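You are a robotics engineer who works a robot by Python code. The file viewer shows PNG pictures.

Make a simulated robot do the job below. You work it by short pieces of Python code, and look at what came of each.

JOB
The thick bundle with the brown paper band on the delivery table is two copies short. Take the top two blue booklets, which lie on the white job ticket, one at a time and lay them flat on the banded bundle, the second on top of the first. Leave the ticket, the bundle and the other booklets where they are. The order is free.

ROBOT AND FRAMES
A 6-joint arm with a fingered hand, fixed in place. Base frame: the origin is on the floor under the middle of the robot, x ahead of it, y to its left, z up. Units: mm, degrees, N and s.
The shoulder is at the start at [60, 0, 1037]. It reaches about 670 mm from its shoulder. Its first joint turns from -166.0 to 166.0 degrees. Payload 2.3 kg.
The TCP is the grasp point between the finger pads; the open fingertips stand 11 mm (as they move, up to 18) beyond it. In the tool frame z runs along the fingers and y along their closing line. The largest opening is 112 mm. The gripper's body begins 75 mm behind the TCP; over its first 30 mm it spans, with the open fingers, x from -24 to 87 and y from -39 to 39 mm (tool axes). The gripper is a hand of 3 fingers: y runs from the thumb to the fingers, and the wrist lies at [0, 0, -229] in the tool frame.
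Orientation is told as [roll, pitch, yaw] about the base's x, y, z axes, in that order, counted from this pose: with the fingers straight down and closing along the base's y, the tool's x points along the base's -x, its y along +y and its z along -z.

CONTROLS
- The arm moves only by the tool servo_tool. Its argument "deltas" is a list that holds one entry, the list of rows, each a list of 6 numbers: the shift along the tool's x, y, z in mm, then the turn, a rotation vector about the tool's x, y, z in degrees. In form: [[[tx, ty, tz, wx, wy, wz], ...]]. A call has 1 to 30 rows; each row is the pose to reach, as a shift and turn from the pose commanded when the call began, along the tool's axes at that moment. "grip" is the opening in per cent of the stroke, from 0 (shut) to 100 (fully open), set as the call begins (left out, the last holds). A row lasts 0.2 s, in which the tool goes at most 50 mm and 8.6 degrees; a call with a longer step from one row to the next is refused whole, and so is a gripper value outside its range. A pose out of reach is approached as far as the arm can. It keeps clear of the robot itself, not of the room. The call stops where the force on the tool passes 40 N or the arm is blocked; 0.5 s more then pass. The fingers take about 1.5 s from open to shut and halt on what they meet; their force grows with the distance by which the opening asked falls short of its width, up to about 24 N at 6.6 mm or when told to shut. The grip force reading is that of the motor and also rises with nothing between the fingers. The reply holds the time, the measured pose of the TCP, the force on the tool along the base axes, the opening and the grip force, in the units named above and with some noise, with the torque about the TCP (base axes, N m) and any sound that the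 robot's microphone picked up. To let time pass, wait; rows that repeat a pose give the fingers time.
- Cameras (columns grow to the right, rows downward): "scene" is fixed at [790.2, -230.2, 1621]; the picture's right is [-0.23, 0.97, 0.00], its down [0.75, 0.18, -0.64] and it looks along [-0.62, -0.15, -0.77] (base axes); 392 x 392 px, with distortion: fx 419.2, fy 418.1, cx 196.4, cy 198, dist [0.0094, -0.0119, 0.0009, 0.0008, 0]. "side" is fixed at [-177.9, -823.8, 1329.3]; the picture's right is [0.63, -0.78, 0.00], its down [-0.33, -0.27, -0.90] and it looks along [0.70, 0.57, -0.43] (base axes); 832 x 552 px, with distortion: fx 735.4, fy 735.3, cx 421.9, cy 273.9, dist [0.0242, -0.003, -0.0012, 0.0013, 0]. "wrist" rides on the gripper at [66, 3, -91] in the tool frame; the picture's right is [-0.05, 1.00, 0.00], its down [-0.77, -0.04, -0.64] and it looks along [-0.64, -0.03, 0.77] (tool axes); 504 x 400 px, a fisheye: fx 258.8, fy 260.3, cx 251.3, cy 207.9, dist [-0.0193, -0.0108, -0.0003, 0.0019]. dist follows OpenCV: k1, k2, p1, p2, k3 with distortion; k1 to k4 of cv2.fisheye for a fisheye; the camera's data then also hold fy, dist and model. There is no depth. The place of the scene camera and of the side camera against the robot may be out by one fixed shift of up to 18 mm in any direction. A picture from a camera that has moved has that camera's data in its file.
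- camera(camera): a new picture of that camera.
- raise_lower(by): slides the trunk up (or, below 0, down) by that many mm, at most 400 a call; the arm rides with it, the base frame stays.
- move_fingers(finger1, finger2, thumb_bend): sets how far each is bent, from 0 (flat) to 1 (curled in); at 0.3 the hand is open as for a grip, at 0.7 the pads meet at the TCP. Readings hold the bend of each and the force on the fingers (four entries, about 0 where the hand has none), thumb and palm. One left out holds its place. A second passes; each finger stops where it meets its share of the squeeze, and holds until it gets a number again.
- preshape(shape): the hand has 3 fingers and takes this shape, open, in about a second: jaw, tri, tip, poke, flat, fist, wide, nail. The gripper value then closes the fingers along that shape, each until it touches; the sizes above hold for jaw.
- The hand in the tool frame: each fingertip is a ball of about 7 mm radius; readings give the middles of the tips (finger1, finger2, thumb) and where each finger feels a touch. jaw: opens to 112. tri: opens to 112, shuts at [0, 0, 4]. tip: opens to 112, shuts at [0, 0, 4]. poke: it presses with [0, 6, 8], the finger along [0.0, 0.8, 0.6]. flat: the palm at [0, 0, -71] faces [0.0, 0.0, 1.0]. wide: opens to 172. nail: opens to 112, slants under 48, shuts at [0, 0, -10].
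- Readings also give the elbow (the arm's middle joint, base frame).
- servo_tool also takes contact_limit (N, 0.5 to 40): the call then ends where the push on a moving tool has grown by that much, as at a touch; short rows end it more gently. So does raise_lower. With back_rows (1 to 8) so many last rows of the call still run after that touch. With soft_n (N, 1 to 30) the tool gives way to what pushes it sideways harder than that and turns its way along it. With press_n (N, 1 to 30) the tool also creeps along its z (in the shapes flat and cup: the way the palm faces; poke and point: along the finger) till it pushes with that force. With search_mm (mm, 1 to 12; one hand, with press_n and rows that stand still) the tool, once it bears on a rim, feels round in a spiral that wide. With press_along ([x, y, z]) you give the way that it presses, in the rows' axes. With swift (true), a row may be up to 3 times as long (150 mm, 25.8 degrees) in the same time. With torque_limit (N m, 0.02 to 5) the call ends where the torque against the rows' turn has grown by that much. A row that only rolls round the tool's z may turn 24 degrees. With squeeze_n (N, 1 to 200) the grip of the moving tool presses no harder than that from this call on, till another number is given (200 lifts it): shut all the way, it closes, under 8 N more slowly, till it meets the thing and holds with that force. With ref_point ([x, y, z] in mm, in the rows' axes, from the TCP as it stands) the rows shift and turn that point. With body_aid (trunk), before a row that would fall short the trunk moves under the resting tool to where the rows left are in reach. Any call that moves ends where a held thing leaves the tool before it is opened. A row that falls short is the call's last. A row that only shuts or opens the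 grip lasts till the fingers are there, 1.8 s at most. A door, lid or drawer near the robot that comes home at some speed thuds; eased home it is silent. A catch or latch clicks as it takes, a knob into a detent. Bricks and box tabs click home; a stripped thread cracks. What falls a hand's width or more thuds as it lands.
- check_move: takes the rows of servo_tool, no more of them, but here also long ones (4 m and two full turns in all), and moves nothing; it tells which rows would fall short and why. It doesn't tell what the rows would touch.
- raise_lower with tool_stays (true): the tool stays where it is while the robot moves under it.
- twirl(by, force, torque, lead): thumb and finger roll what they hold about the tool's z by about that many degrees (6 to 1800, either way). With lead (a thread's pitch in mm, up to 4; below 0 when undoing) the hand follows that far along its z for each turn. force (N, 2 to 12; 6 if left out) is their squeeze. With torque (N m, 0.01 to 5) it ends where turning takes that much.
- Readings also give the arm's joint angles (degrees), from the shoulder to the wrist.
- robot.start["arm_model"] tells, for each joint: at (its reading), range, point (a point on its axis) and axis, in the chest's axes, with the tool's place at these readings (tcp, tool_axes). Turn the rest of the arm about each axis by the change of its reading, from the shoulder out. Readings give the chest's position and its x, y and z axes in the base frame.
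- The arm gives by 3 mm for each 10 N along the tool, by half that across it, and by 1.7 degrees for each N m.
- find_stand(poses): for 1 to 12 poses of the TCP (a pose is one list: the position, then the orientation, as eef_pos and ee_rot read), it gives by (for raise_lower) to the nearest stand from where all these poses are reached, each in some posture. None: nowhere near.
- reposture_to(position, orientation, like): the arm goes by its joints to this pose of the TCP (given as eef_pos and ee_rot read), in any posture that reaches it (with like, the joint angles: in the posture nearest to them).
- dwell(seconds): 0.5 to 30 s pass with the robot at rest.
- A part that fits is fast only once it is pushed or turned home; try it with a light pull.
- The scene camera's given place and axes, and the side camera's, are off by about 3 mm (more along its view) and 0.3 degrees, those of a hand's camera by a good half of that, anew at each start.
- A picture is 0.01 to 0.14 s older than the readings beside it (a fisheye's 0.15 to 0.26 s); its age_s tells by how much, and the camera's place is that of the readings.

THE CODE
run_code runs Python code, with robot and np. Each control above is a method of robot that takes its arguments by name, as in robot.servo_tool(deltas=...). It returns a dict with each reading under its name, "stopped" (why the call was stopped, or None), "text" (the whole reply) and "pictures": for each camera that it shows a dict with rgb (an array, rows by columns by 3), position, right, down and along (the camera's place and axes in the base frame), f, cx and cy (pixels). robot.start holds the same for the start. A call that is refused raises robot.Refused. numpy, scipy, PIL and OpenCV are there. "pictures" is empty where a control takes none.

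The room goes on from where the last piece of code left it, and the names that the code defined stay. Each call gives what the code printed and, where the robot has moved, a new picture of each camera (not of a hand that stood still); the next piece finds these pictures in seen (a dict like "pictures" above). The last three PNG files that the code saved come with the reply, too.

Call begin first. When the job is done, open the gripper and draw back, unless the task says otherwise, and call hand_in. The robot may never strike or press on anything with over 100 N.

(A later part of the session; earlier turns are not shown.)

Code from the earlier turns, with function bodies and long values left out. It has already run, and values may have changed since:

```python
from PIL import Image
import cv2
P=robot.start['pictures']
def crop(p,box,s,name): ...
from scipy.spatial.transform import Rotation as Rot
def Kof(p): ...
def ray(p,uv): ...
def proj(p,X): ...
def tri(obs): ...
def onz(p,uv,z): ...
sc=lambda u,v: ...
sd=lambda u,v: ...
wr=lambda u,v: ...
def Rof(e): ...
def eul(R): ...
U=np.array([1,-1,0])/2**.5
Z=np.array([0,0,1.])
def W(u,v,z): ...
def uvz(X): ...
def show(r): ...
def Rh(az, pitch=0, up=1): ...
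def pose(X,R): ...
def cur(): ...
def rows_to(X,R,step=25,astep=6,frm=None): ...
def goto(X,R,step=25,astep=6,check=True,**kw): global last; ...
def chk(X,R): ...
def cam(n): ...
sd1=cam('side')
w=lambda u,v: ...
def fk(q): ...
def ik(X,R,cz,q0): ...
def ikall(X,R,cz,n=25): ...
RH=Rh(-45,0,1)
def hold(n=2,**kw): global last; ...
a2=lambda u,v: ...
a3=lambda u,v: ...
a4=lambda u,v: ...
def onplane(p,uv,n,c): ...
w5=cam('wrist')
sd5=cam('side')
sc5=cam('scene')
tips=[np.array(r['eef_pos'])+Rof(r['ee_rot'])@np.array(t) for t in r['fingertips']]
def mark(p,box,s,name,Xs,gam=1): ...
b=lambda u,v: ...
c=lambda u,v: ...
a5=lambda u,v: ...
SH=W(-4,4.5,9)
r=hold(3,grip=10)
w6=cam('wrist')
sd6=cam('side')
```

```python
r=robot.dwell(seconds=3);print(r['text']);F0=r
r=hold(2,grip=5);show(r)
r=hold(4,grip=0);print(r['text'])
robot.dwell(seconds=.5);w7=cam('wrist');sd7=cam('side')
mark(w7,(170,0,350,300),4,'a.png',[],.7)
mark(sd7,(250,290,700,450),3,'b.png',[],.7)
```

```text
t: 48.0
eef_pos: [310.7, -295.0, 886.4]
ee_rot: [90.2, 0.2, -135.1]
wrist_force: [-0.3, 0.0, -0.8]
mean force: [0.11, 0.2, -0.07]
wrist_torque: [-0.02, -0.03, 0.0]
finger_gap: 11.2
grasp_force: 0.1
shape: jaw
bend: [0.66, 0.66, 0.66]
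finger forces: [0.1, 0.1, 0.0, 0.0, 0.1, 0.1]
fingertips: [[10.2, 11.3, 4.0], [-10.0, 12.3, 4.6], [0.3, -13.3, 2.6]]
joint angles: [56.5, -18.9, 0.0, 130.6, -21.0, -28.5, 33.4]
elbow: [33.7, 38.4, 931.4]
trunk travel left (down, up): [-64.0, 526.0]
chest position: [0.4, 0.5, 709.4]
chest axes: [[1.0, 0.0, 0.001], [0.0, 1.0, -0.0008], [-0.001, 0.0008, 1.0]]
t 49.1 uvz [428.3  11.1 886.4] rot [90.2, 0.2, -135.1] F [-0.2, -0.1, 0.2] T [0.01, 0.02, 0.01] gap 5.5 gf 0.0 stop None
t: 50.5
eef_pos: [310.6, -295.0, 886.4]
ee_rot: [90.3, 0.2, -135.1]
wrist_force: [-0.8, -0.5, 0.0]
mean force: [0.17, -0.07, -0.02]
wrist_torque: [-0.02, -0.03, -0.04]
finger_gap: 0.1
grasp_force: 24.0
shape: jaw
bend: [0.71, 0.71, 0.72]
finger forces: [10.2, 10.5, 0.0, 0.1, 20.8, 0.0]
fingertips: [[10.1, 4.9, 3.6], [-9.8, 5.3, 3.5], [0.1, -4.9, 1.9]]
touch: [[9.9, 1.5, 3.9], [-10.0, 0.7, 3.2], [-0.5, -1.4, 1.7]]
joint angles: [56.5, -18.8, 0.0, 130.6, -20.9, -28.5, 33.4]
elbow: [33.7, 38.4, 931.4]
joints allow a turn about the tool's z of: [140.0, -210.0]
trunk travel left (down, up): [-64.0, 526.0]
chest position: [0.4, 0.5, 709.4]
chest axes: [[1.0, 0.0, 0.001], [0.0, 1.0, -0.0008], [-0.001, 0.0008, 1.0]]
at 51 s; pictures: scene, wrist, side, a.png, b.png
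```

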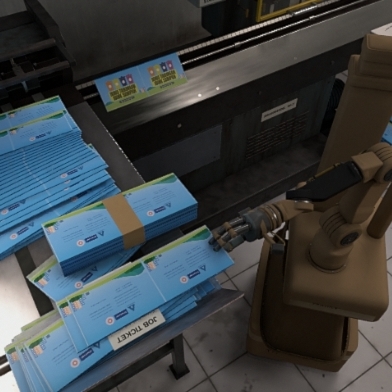

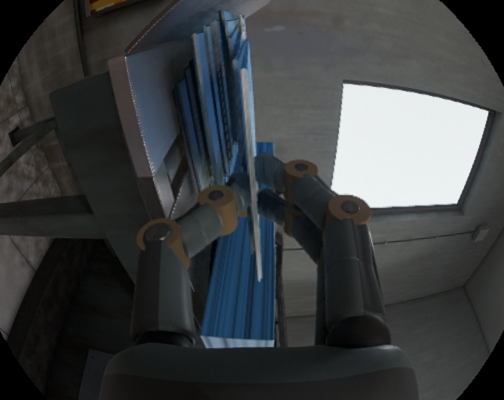

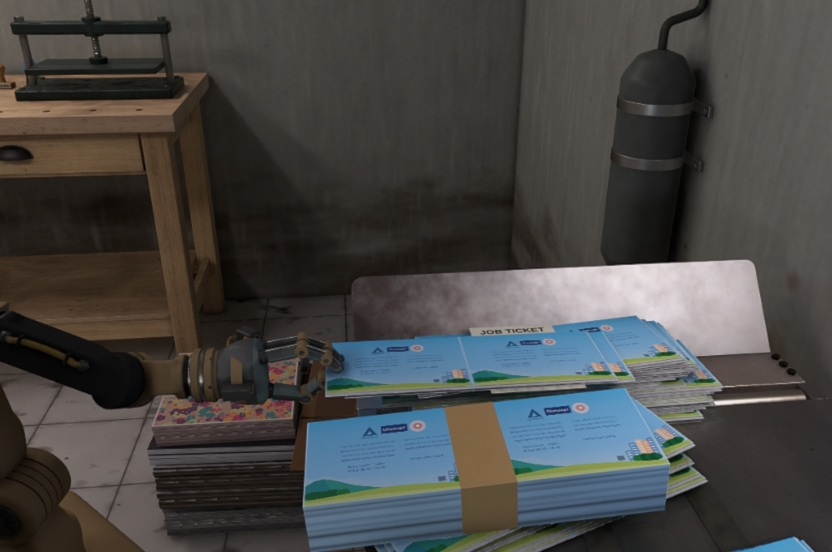

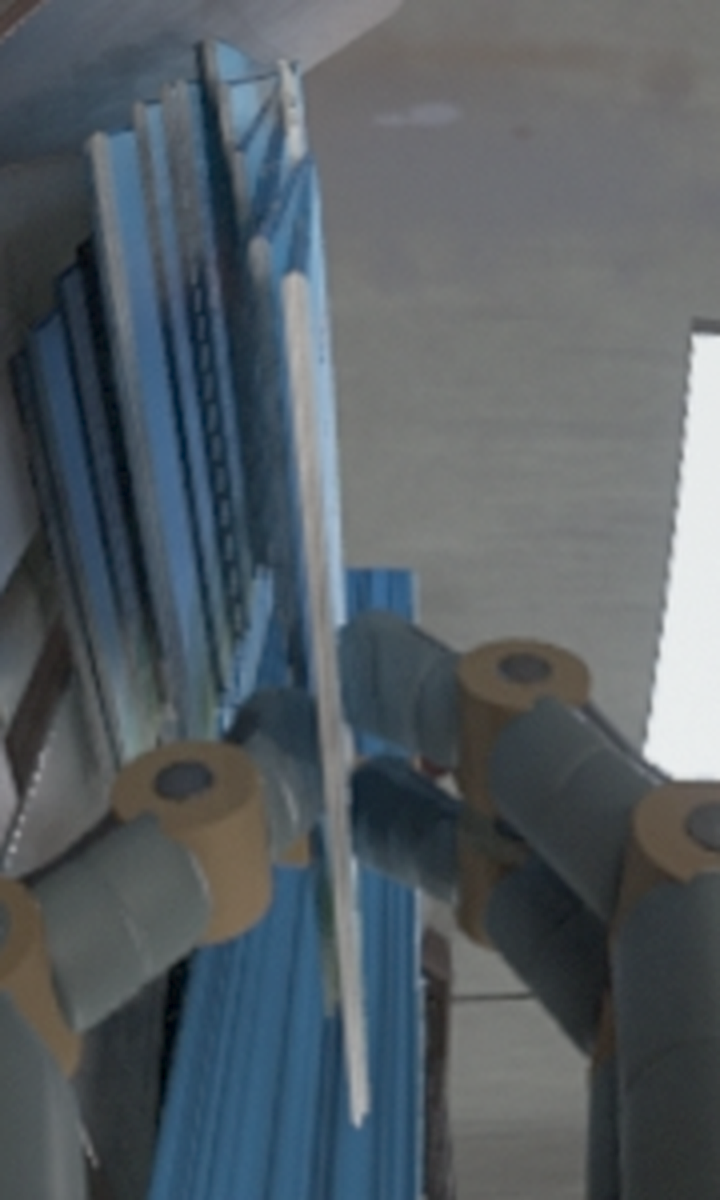

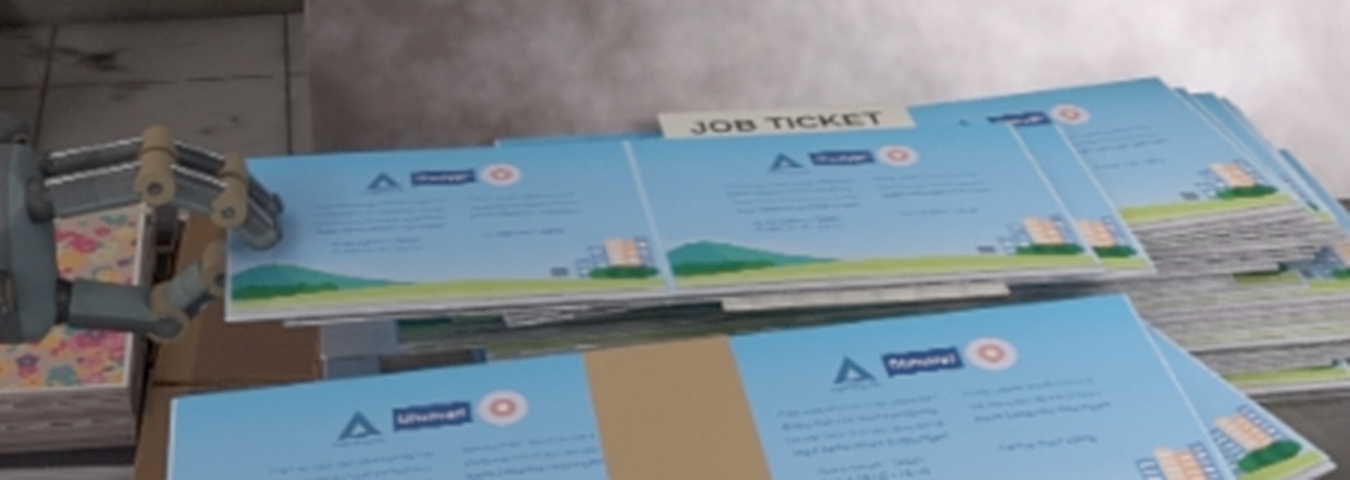

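```python
def shift(p,q,box):
    g=lambda p:cv2.cvtColor(p['rgb'],cv2.COLOR_RGB2GRAY).astype(np.float32)
    x0,y0,x1,y1=box;T=g(p)[y0:y1,x0:x1];m=12
    S=g(q)[max(y0-m,0):y1+m,x0-m:x1+m]
    T=cv2.resize(T,None,fx=4,fy=4,interpolation=cv2.INTER_CUBIC);S=cv2.resize(S,None,fx=4,fy=4,interpolation=cv2.INTER_CUBIC)
    c=cv2.matchTemplate(S,T,cv2.TM_CCOEFF_NORMED);_,v,_,l=cv2.minMaxLoc(c)
    return (l[0]/4-m,l[1]/4-m,round(v,2))
robot.dwell(seconds=3);sd8=cam('side')
for n,q in (('1',sd1),('5',sd5),('6',sd6),('7',sd7),('8',sd8)):
    print(n,'bundleL',shift(P['side'],q,(320,425,440,500)),'bundleR',shift(P['side'],q,(530,400,640,470)),'under',shift(P['side'],q,(672,425,712,490)),'ticket',shift(P['side'],q,(475,322,550,335)),'top',shift(P['side'],q,(370,345,440,380)),'2nd',shift(P['side'],q,(618,355,640,385)))
d=np.abs(sd8['rgb'].astype(int)-sd6['rgb']).max(2);Image.fromarray(np.clip(d*4,0,255).astype('uint8')).save('a.png')
```

```text
1 bundleL (0.0, 0.0, 1.0) bundleR (0.0, 0.0, 0.99) under (0.0, 0.0, 1.0) ticket (0.0, 0.0, 1.0) top (0.0, 0.0, 0.99) 2nd (0.0, 0.0, 1.0)
5 bundleL (0.0, 0.0, 0.99) bundleR (0.0, 0.0, 1.0) under (0.0, 0.0, 1.0) ticket (0.0, 0.0, 1.0) top (0.0, 0.0, 1.0) 2nd (0.0, 0.0, 1.0)
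6 bundleL (-0.25, 0.0, 0.99) bundleR (-0.25, 0.0, 0.99) under (-0.25, 0.0, 1.0) ticket (0.0, 0.0, 0.99) top (-0.25, 0.0, 0.98) 2nd (0.0, 0.0, 0.99)
7 bundleL (-1.5, 0.5, 0.98) bundleR (-1.5, 0.25, 0.97) under (-0.75, 0.0, 0.99) ticket (-0.25, -0.5, 0.96) top (-0.75, -1.5, 0.97) 2nd (-0.75, 0.25, 0.97)
8 bundleL (-3.0, 1.0, 0.98) bundleR (-3.0, 0.75, 0.98) under (-1.5, 0.0, 0.96) ticket (-0.25, -0.75, 0.96) top (-1.0, -1.5, 0.97) 2nd (-1.0, 0.0, 0.98)
at 54 s; pictures: scene, wrist, side, a.png
```

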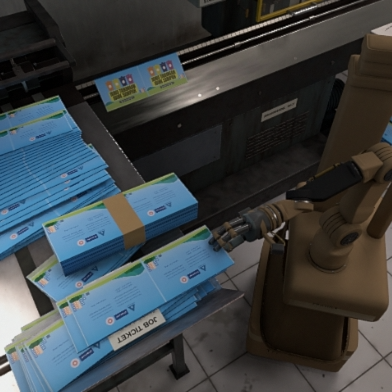

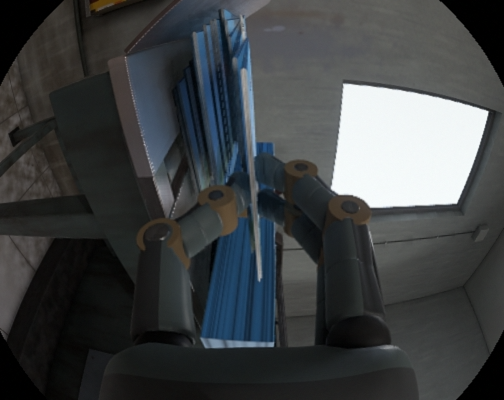

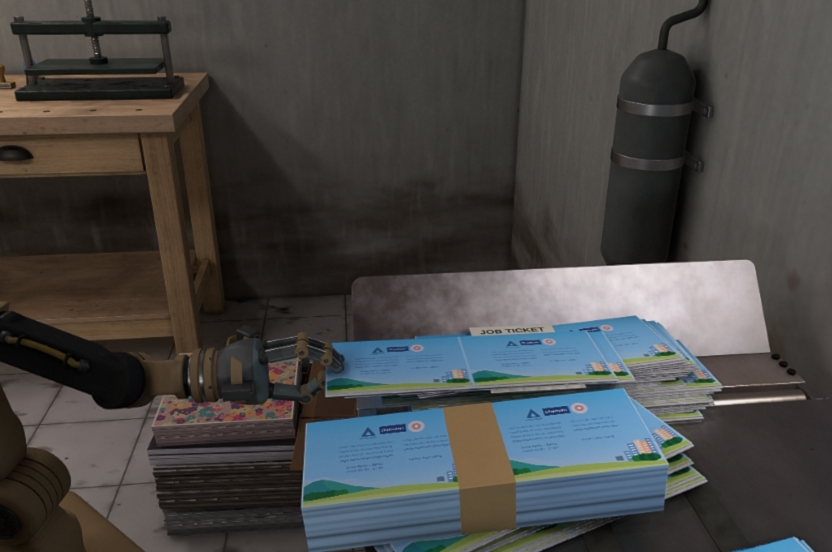

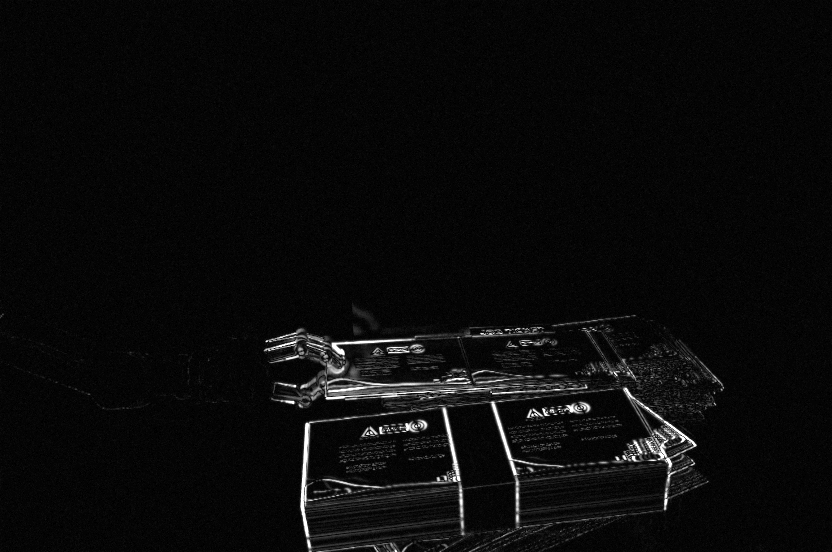

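```python
r=goto(W(428.3,11,906.4),Rh(-45,-8,1),step=5,astep=2,check=False)
print(r['fingertips'],r.get('touch'),r['finger forces'],list(r['pictures'].keys()))
```

```text
t 55.4 uvz [428.4   8.9 906.2] rot [97.6, -0.2, -134.7] F [0.0, 0.0, -0.6] T [0.0, 0.01, -0.03] gap 0.2 gf 23.8 stop None
[[10.1, 4.9, 3.6], [-10.1, 6.4, 4.5], [0.1, -4.9, 1.9]] [[10.1, 1.5, 3.2], [-9.2, 1.9, 3.3], [-0.1, -0.3, 2.7]] [11.2, 10.1, 0.0, 0.0, 21.7, 0.1] []
at 55 s; pictures: scene, wrist, side
```

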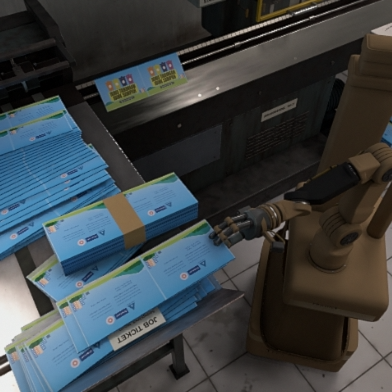

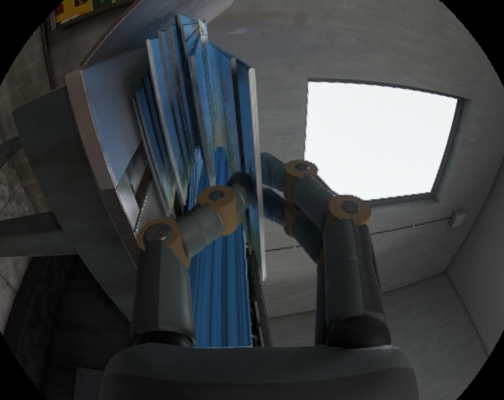

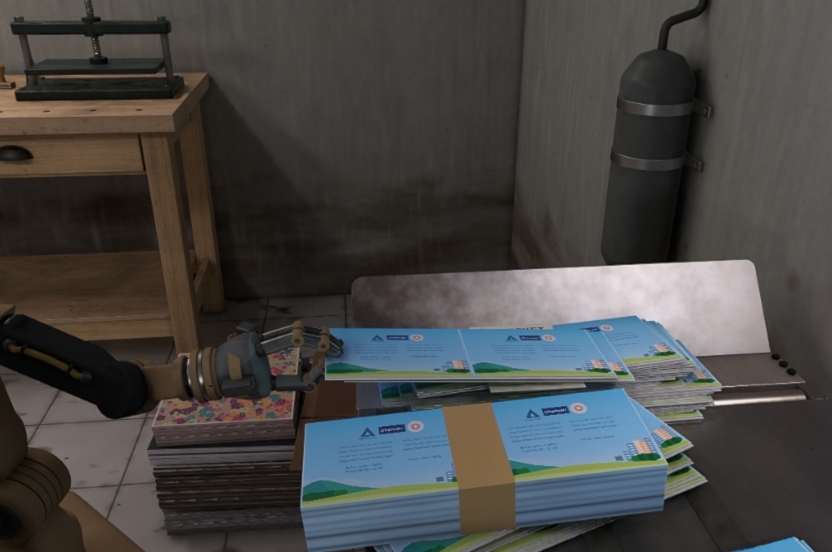

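```python
sd9=seen['side']
rows=rows_to(W(428.3,10,906.4),Rh(-45,-20,1),5,3);rows+= [rows[-1]]*3
r=robot.servo_tool(deltas=[rows]);last=r;show(r)
print(r['fingertips'],r.get('touch'),r['finger forces'],r.get('mean force'),r['bend'])
```

```text
t 57.1 uvz [428.5   9.1 906.5] rot [110.1, 0.0, -134.9] F [0.1, 0.4, -0.1] T [0.04, 0.05, -0.01] gap 0.2 gf 24.3 stop None
[[10.1, 4.9, 3.6], [-10.1, 6.4, 4.5], [0.1, -4.9, 1.9]] [[10.3, 0.9, 2.7], [-9.8, 1.2, 3.1], [-0.2, -0.5, 4.5]] [11.7, 10.7, 0.0, 0.0, 22.8, 0.0] [0.19, 0.09, -0.45] [0.71, 0.71, 0.72]
at 57 s; pictures: scene, wrist, side
```

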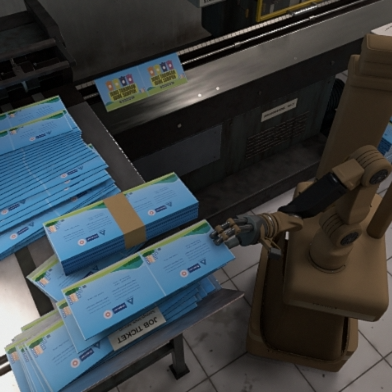

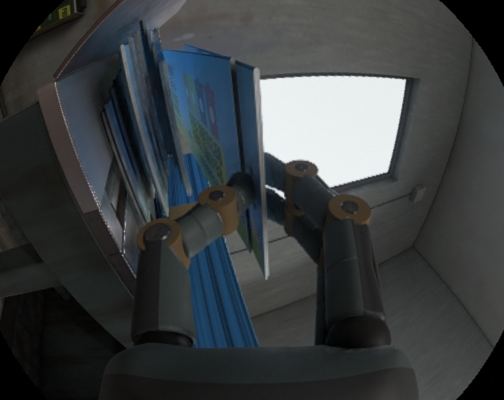

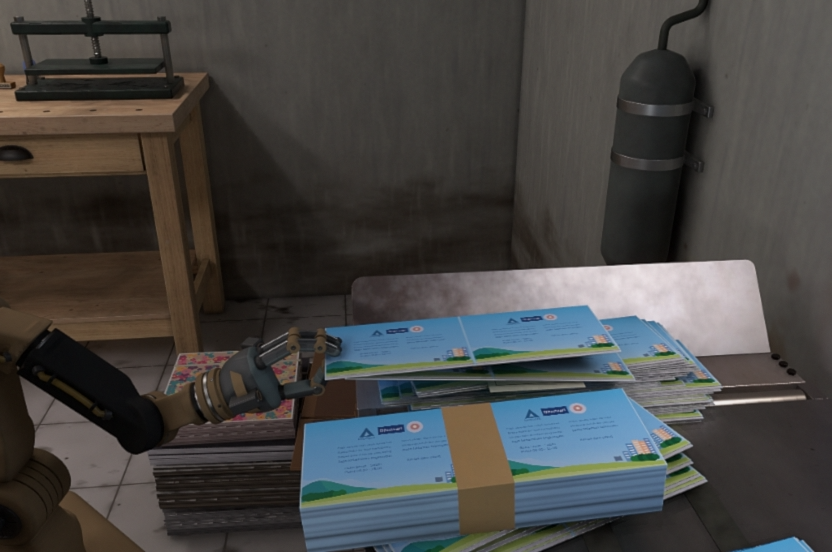

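```python
w10=seen['wrist'];sd10=seen['side'];sc10=seen['scene']
mark(w10,(120,10,340,300),5,'a.png',[],.6)
mark(sd10,(280,290,680,430),4,'b.png',[],.7)
mark(sc10,(30,190,270,370),5,'c.png',[],.8)
print('bundleL',shift(P['side'],sd10,(320,425,440,500)),shift(P['side'],sd9,(320,425,440,500)))
```

```text
bundleL (-4.5, 1.5, 0.98) (-3.5, 1.25, 0.97)
at 57 s; pictures: a.png, b.png, c.png
```

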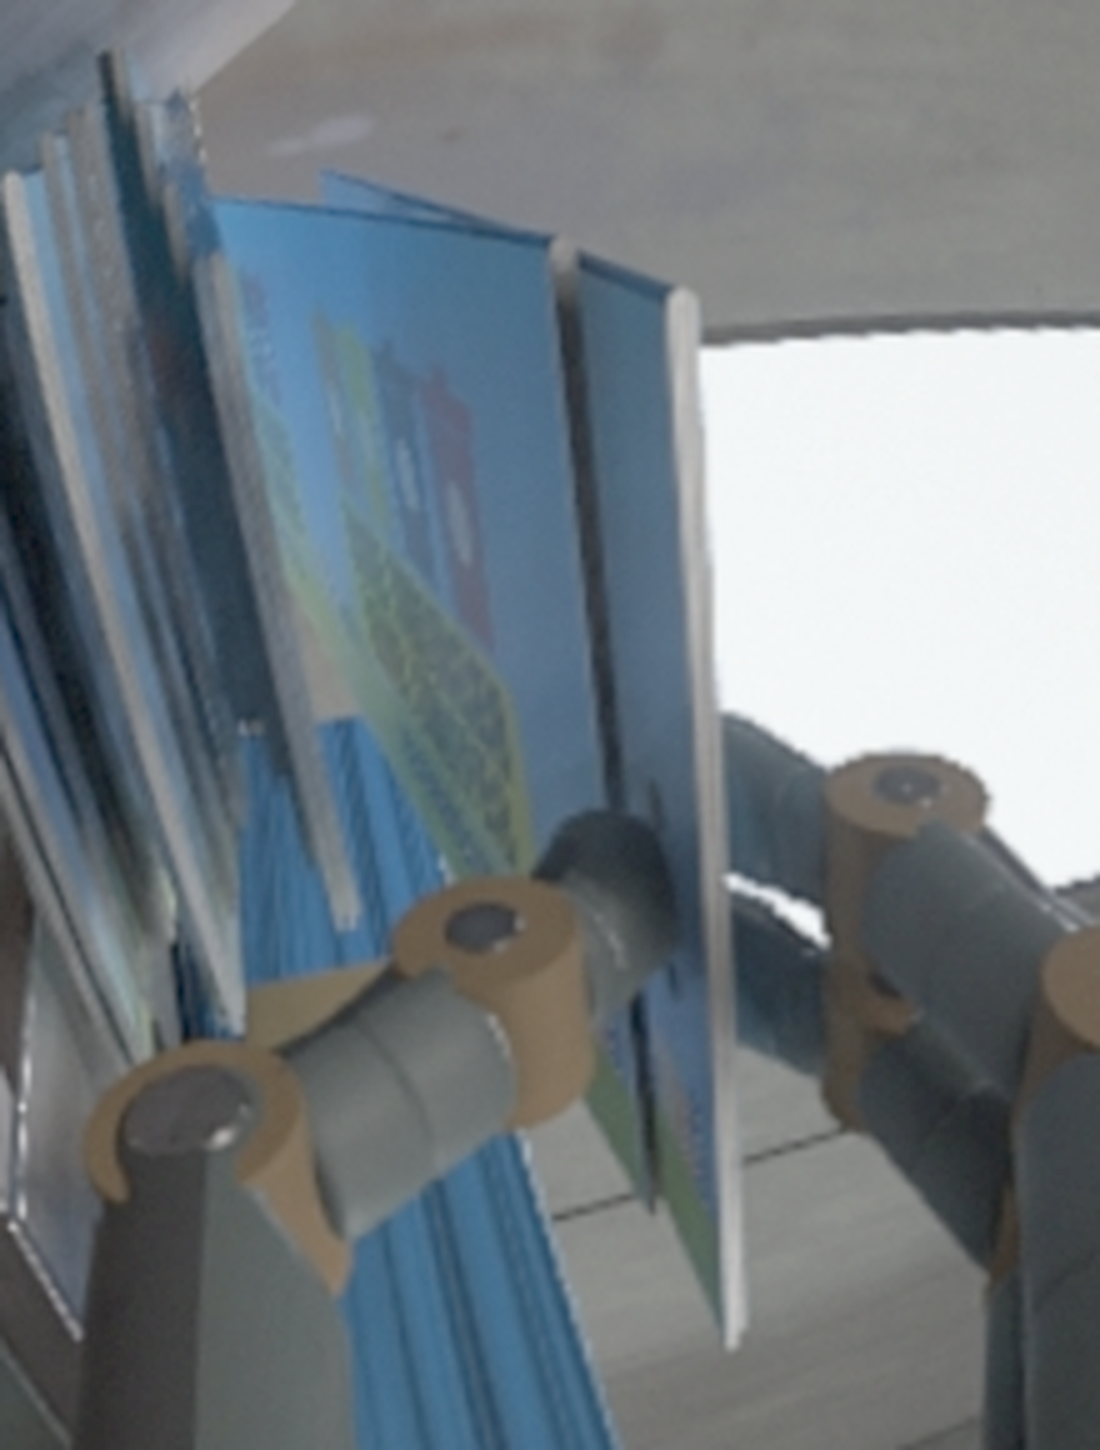

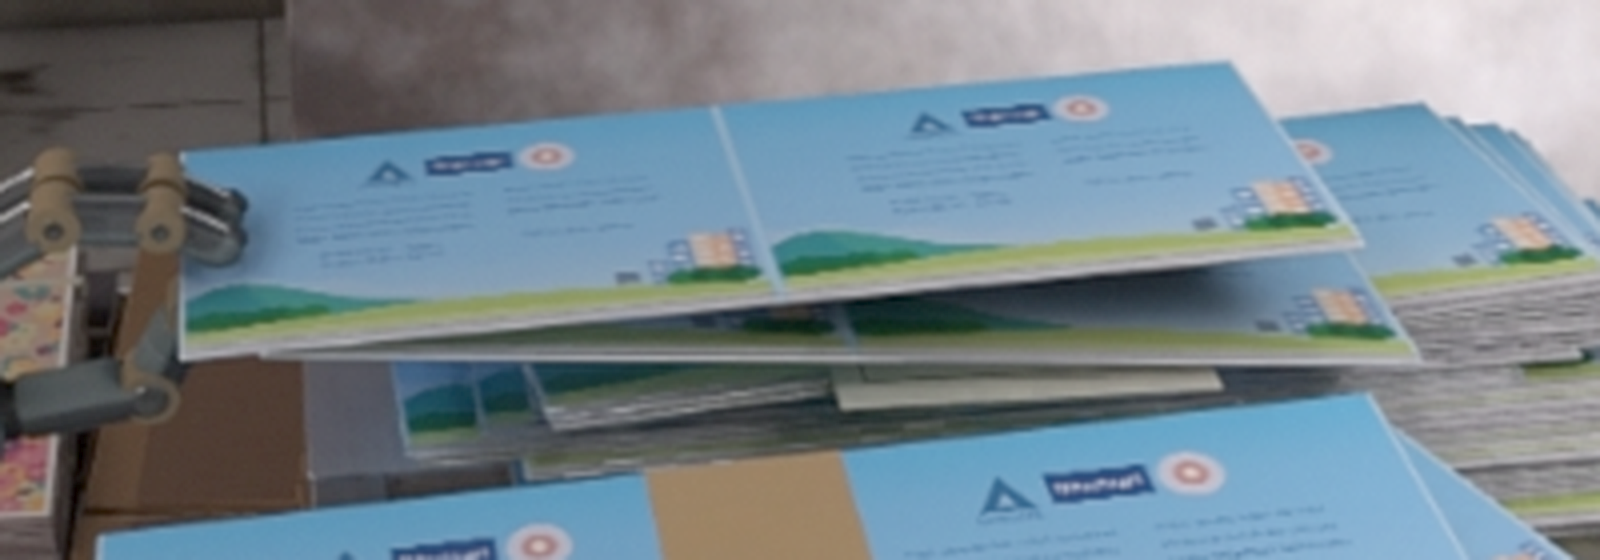

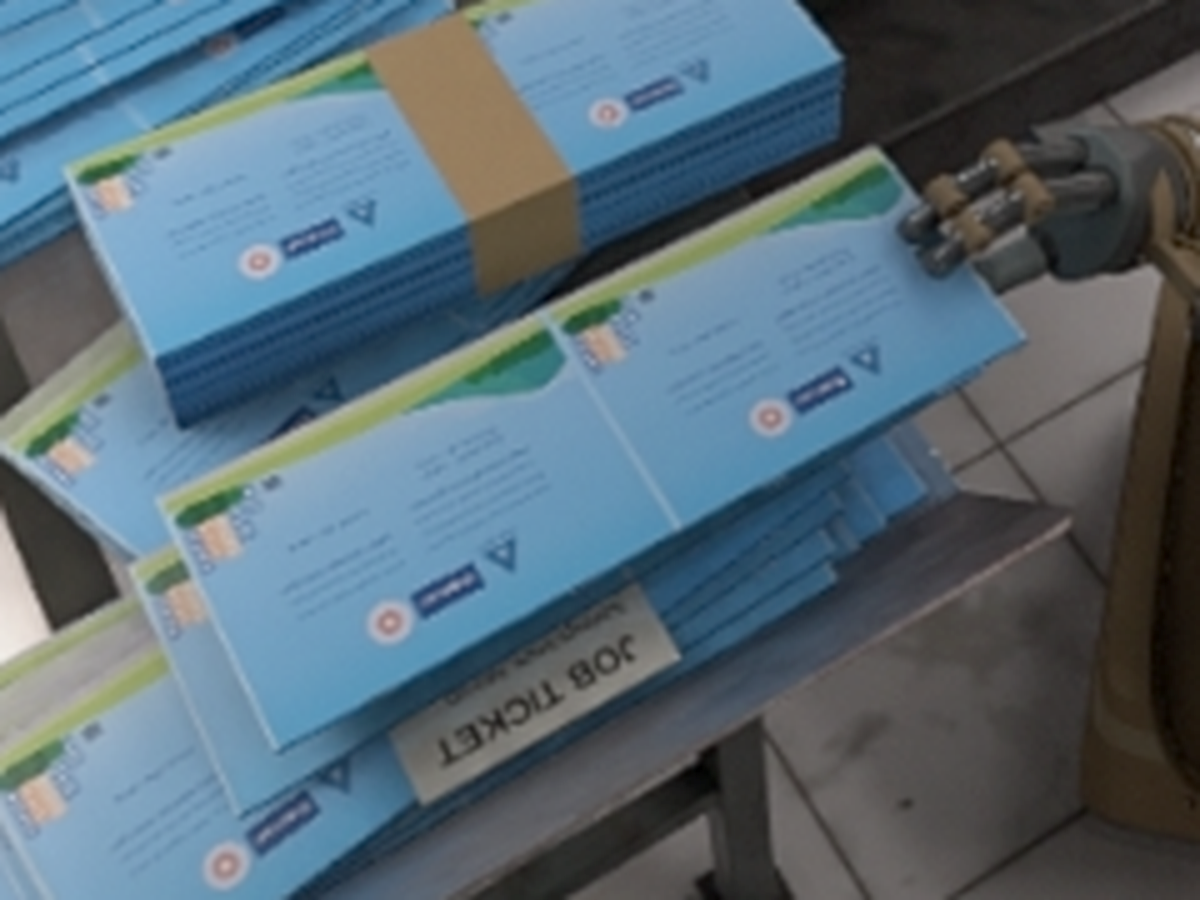

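```python
def path(wps,**kw):
    # wps: list of (X,R,n_rows); one servo call, from the measured pose
    global last
    X0,Ra=cur();rows=[];Xp,Rp=X0,Ra
    for X,R,n in wps:
        wv=Rot.from_matrix(Rp.T@R).as_rotvec()
        for i in range(1,n+1):
            Xi=Xp+(np.array(X)-Xp)*i/n;Ri=Rp@Rot.from_rotvec(wv*i/n).as_matrix()
            rows.append([float(a) for a in np.r_[Ra.T@(Xi-X0),Rot.from_matrix(Ra.T@Ri).as_rotvec(degrees=True)]])
        Xp,Rp=np.array(X),R
    r=robot.servo_tool(deltas=[rows],**kw);last=r;show(r)
    print('  tips',r['fingertips'],'touch',r.get('touch'),'ff',r['finger forces'],'mean',r.get('mean force'),'q',r['joint angles'])
    return r
R22=Rh(-45,-22,1)
r=path([(W(428.5,9.5,883.5),R22,3),(W(428.5,9.5,883.5),R22,1),(W(417,9.5,883.5),R22,3),(W(417,9.5,905),R22,3)])
```

```text
t 59.4 uvz [416.3  10.4 903.3] rot [111.8, -0.1, -135.3] F [-0.1, -0.4, -1.0] T [0.02, 0.03, 0.01] gap 0.3 gf 23.9 stop None
  tips [[10.1, 4.9, 3.6], [-10.1, 6.4, 4.5], [0.1, -4.9, 1.9]] touch [[9.5, 1.3, 3.0], [-10.4, 2.3, 2.4], [-0.3, -1.0, 2.7]] ff [11.7, 11.1, 0.0, 0.0, 23.0, 0.1] mean None q [55.7, -9.8, 0.0, 142.5, 11.0, -77.0, 30.0]
at 59 s; pictures: scene, wrist, side
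```

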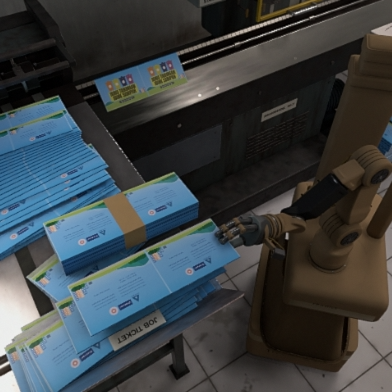

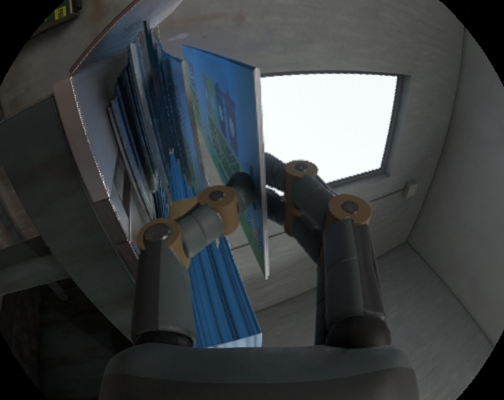

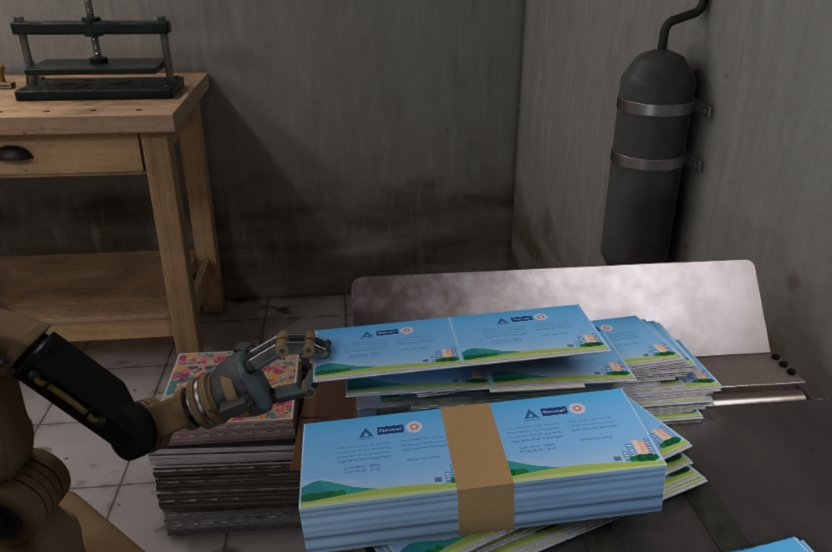

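```python
w11=seen['wrist'];sd11=seen['side'];sc11=seen['scene']
mark(sd11,(280,290,680,552),4,'b.png',[],.8)
mark(sc11,(30,160,270,370),5,'c.png',[],.8)
print('bundleL',shift(P['side'],sd11,(320,425,440,500)))
for cz in (709,):
    q=last['joint angles']
    for (u,v,z,p) in [(416,10,940,-24),(400,-80,940,-24),(385,-159,940,-24),(385,-159,897,-24),(385,-159,897,-10),(385,-159,897,0),(355,-159,897,0),(345,-159,897,0)]:
        q,e=ik(W(u,v,z),Rh(-45,p,1),cz,q);pp=fk(q)[2];print(cz,(u,v,z,p),q,round(e,1),'elbow',uvz(pp[2]+[0,1,cz]),'wrist',uvz(pp[4]+[0,1,cz]))
```

```text
bundleL (-5.25, 1.75, 0.98)
709 (416, 10, 940, -24) [ 56.3 -13.8   0.  137.2   6.7 -68.6  29.9] 0.0 elbow [ 18.   47.9 938.4] wrist [207.1  10.1 847. ]
709 (400, -80, 940, -24) [ 84.7  -7.4   0.  131.2 -15.2 -81.8  58. ] 0.0 elbow [ 43.2  42.7 939.8] wrist [191.1 -80.  847. ]
709 (385, -159, 940, -24) [101.6   4.4   0.  118.  -23.2 -93.4  74. ] 0.0 elbow [ 69.    3.4 934.8] wrist [ 176.1 -159.   847. ]
709 (385, -159, 897, -24) [ 101.6    9.9    0.   124.   -17.6 -103.2   69.3] 0.0 elbow [ 81.  -14.7 929.2] wrist [ 176.1 -159.   804. ]
709 (385, -159, 897, -10) [105.    1.3   0.  118.7 -41.1 -83.1  76.8] 0.0 elbow [ 60.7  12.4 937. ] wrist [ 159.8 -159.   857.3]
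709 (385, -159, 897, 0) [105.7  -1.9   0.  111.3 -58.9 -73.6  88.6] 0.0 elbow [ 53.9  23.5 938.7] wrist [ 156.3 -159.   897. ]
709 (355, -159, 897, 0) [112.6  -5.2   0.  114.7 -58.7 -81.7  92.3] 0.0 elbow [ 46.5  34.3 939.6] wrist [ 126.3 -159.   897. ]
709 (345, -159, 897, 0) [115.1  -6.1   0.  115.6 -58.5 -84.6  93.7] 0.0 elbow [ 44.9  37.5 939.7] wrist [ 116.3 -159.   897. ]
at 59 s; pictures: b.png, c.png
```

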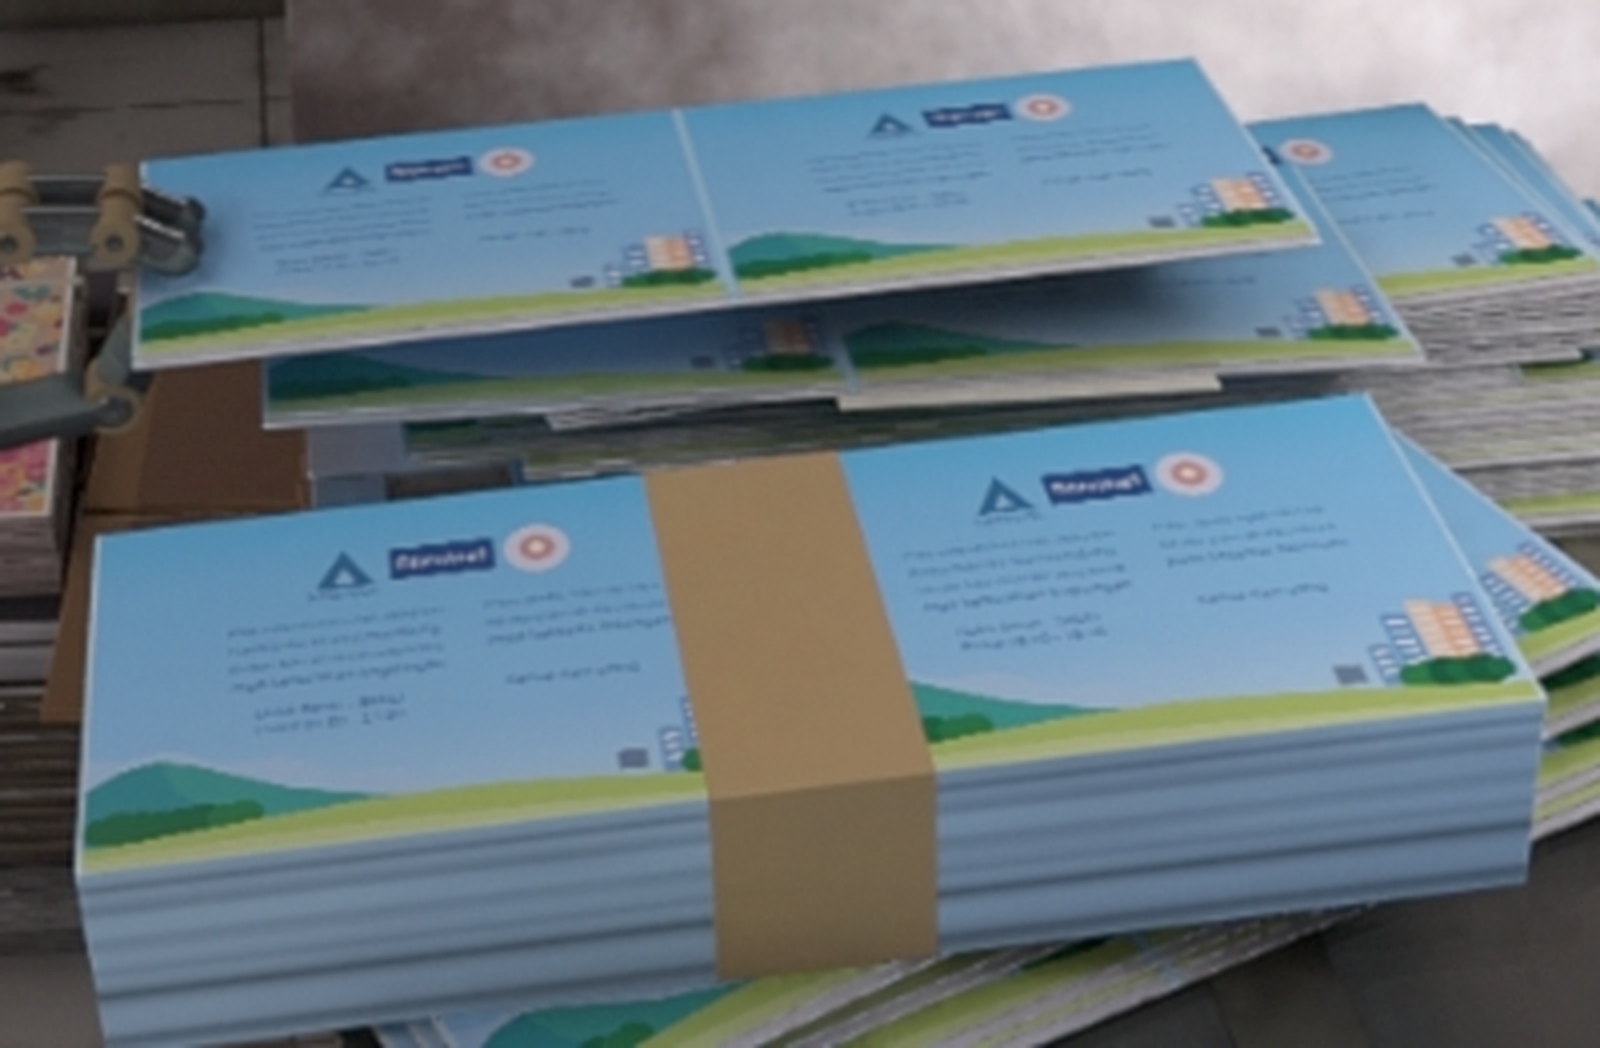

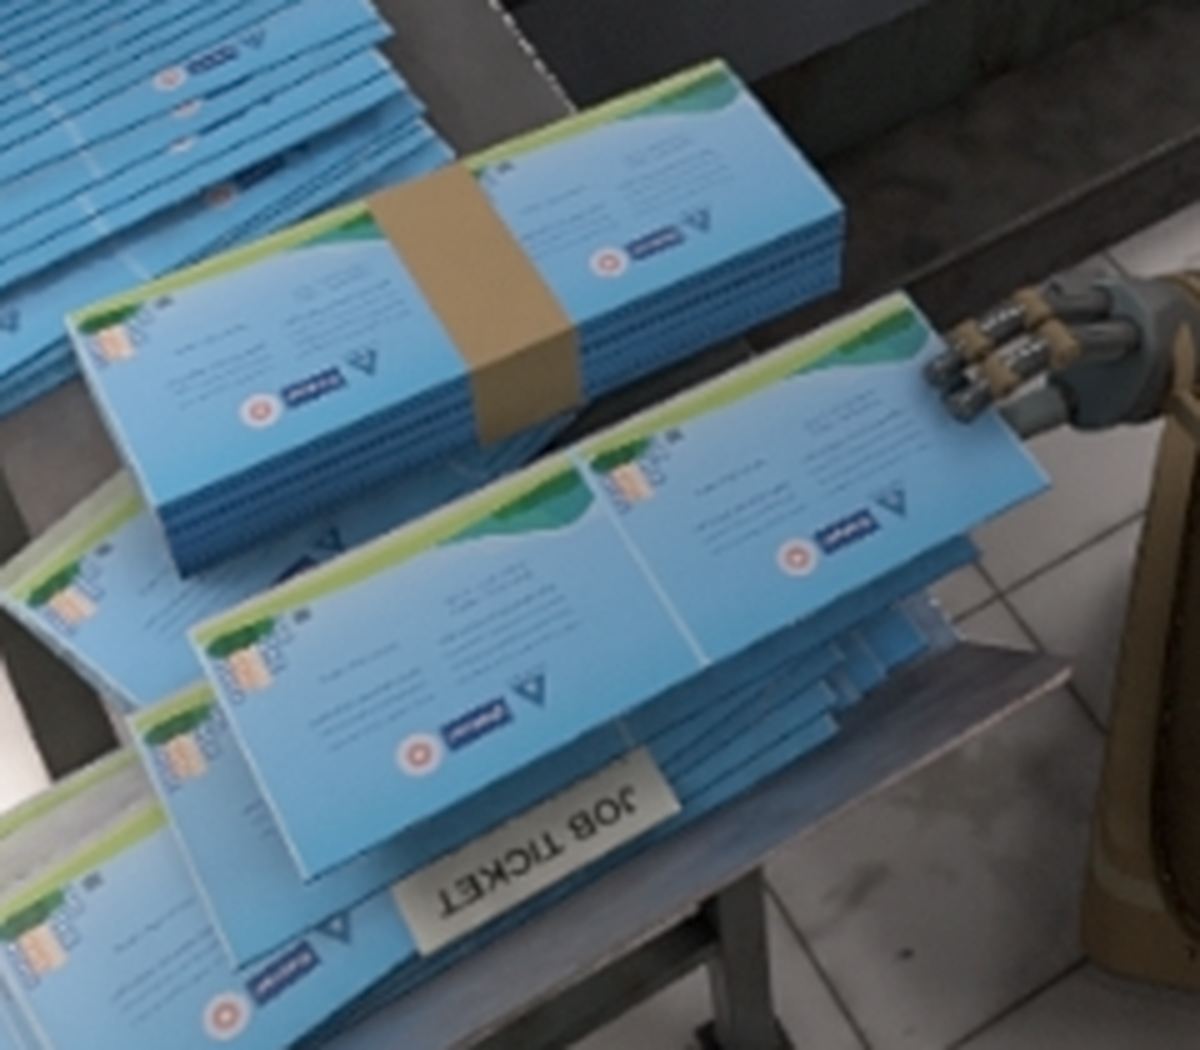

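```python
def T2(sdp,scp,s,c): 
    X,e=tri([(sdp,(280+s[0]/4-.5,290+s[1]/4-.5)),(scp,(30+c[0]/5-.5,160+c[1]/5-.5))]);return uvz(X+SH),round(e[0],1)
for k,(s,c) in {'A':((133,360),(902,291)),'B':((141,161),(1051,484)),'C':((1320,238),(188,630)),'D':((1194,57),(305,879)),
 'bA':((77,877),(720,58)),'bB':((97,536),(845,210)),'bC':((1546,700),(66,316)),'bD':((1367,393),(158,505)),'C2':((1424,356),(129,716))}.items():
    print(k,*T2(sd11,sc11,s,c))
print(uvz(last['eef_pos']))
# distance of machine: edge of its top, from wrist pictures
```

```text
A [407.6 -45.  907. ] 0.1
B [407.4  66.1 903.7] 0.8
C [727.1 -42.8 922.7] 0.2
D [726.5  67.9 920.3] 0.2
bA [ 399.7 -218.2  892.3] 0.0
bB [ 399.7 -104.2  895.3] 0.1
bC [ 718.3 -217.8  911.4] 0.3
bD [ 718.  -105.6  915.6] 0.5
C2 [760.1 -44.6 883.7] 0.5
[416.3  10.4 903.3]
at 59 s; pictures: none, as the robot has not moved
```

```python
print('machine foot',uvz(onz(*w(388,190),0)))
def Rb(pitch_up,roll=0,yaw=0):
    # roll>0 raises the +v side
    return Rot.from_rotvec(Z*np.radians(yaw)).as_matrix()@Rot.from_rotvec(U*np.radians(roll)).as_matrix()@Rh(-45,-pitch_up,1)
RP=Rb(23,2.5,-0.4)
r=path([(W(412,10,942),Rb(23),3),(W(381,-161.5,942),RP,9),(W(381,-161.5,915),RP,3)])
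```

```text
machine foot [ 436.  -526.1    0. ]
t 62.8 uvz [ 382.5 -160.   916.5] rot [113.4, 2.5, -135.5] F [-0.5, -0.3, -1.0] T [-0.01, 0.07, 0.03] gap 0.3 gf 24.1 stop None
  tips [[10.1, 4.9, 3.6], [-9.8, 5.0, 4.3], [0.1, -4.9, 1.9]] touch [[10.2, 0.6, 2.9], [-10.1, 2.3, 2.8], [0.1, -1.0, 3.8]] ff [11.4, 11.2, 0.1, 0.0, 23.0, 0.0] mean None q [101.2, 5.8, 0.0, 122.8, -20.3, -96.3, 72.2]
at 63 s; pictures: scene, wrist, side
```

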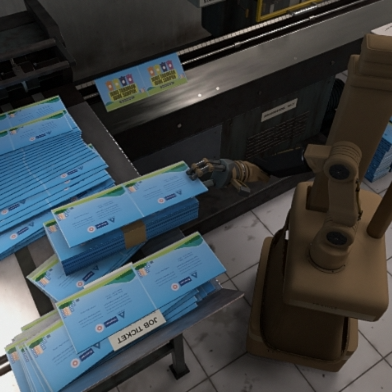

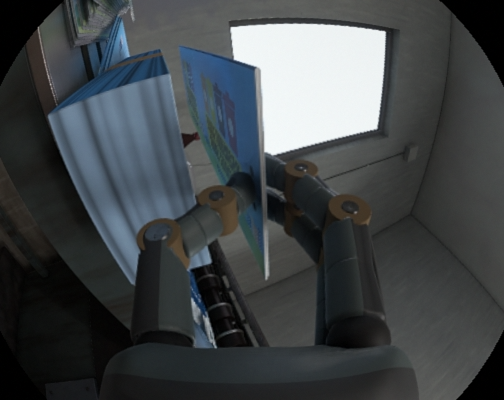

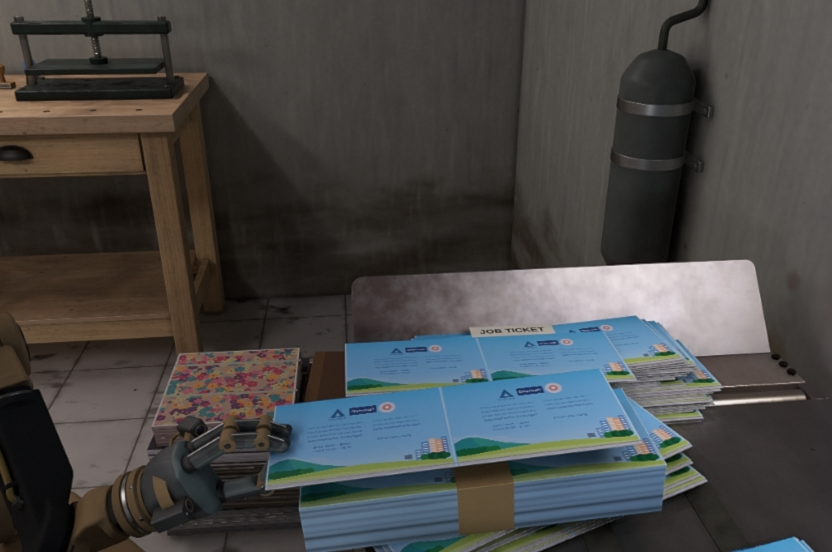

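```python
w12=seen['wrist'];sd12=seen['side'];sc12=seen['scene']
mark(sd12,(250,350,690,552),4,'b.png',[],.8)
mark(sc12,(30,140,230,290),7,'c.png',[],.8)
mark(w12,(30,20,330,350),4,'a.png',[],.7)
print('bundle',shift(P['side'],sd12,(455,485,530,530)),shift(P['side'],sd11,(455,485,530,530)))
```

```text
bundle (-5.25, 1.75, 0.94) (-5.0, 1.5, 0.99)
at 63 s; pictures: b.png, c.png, a.png
```

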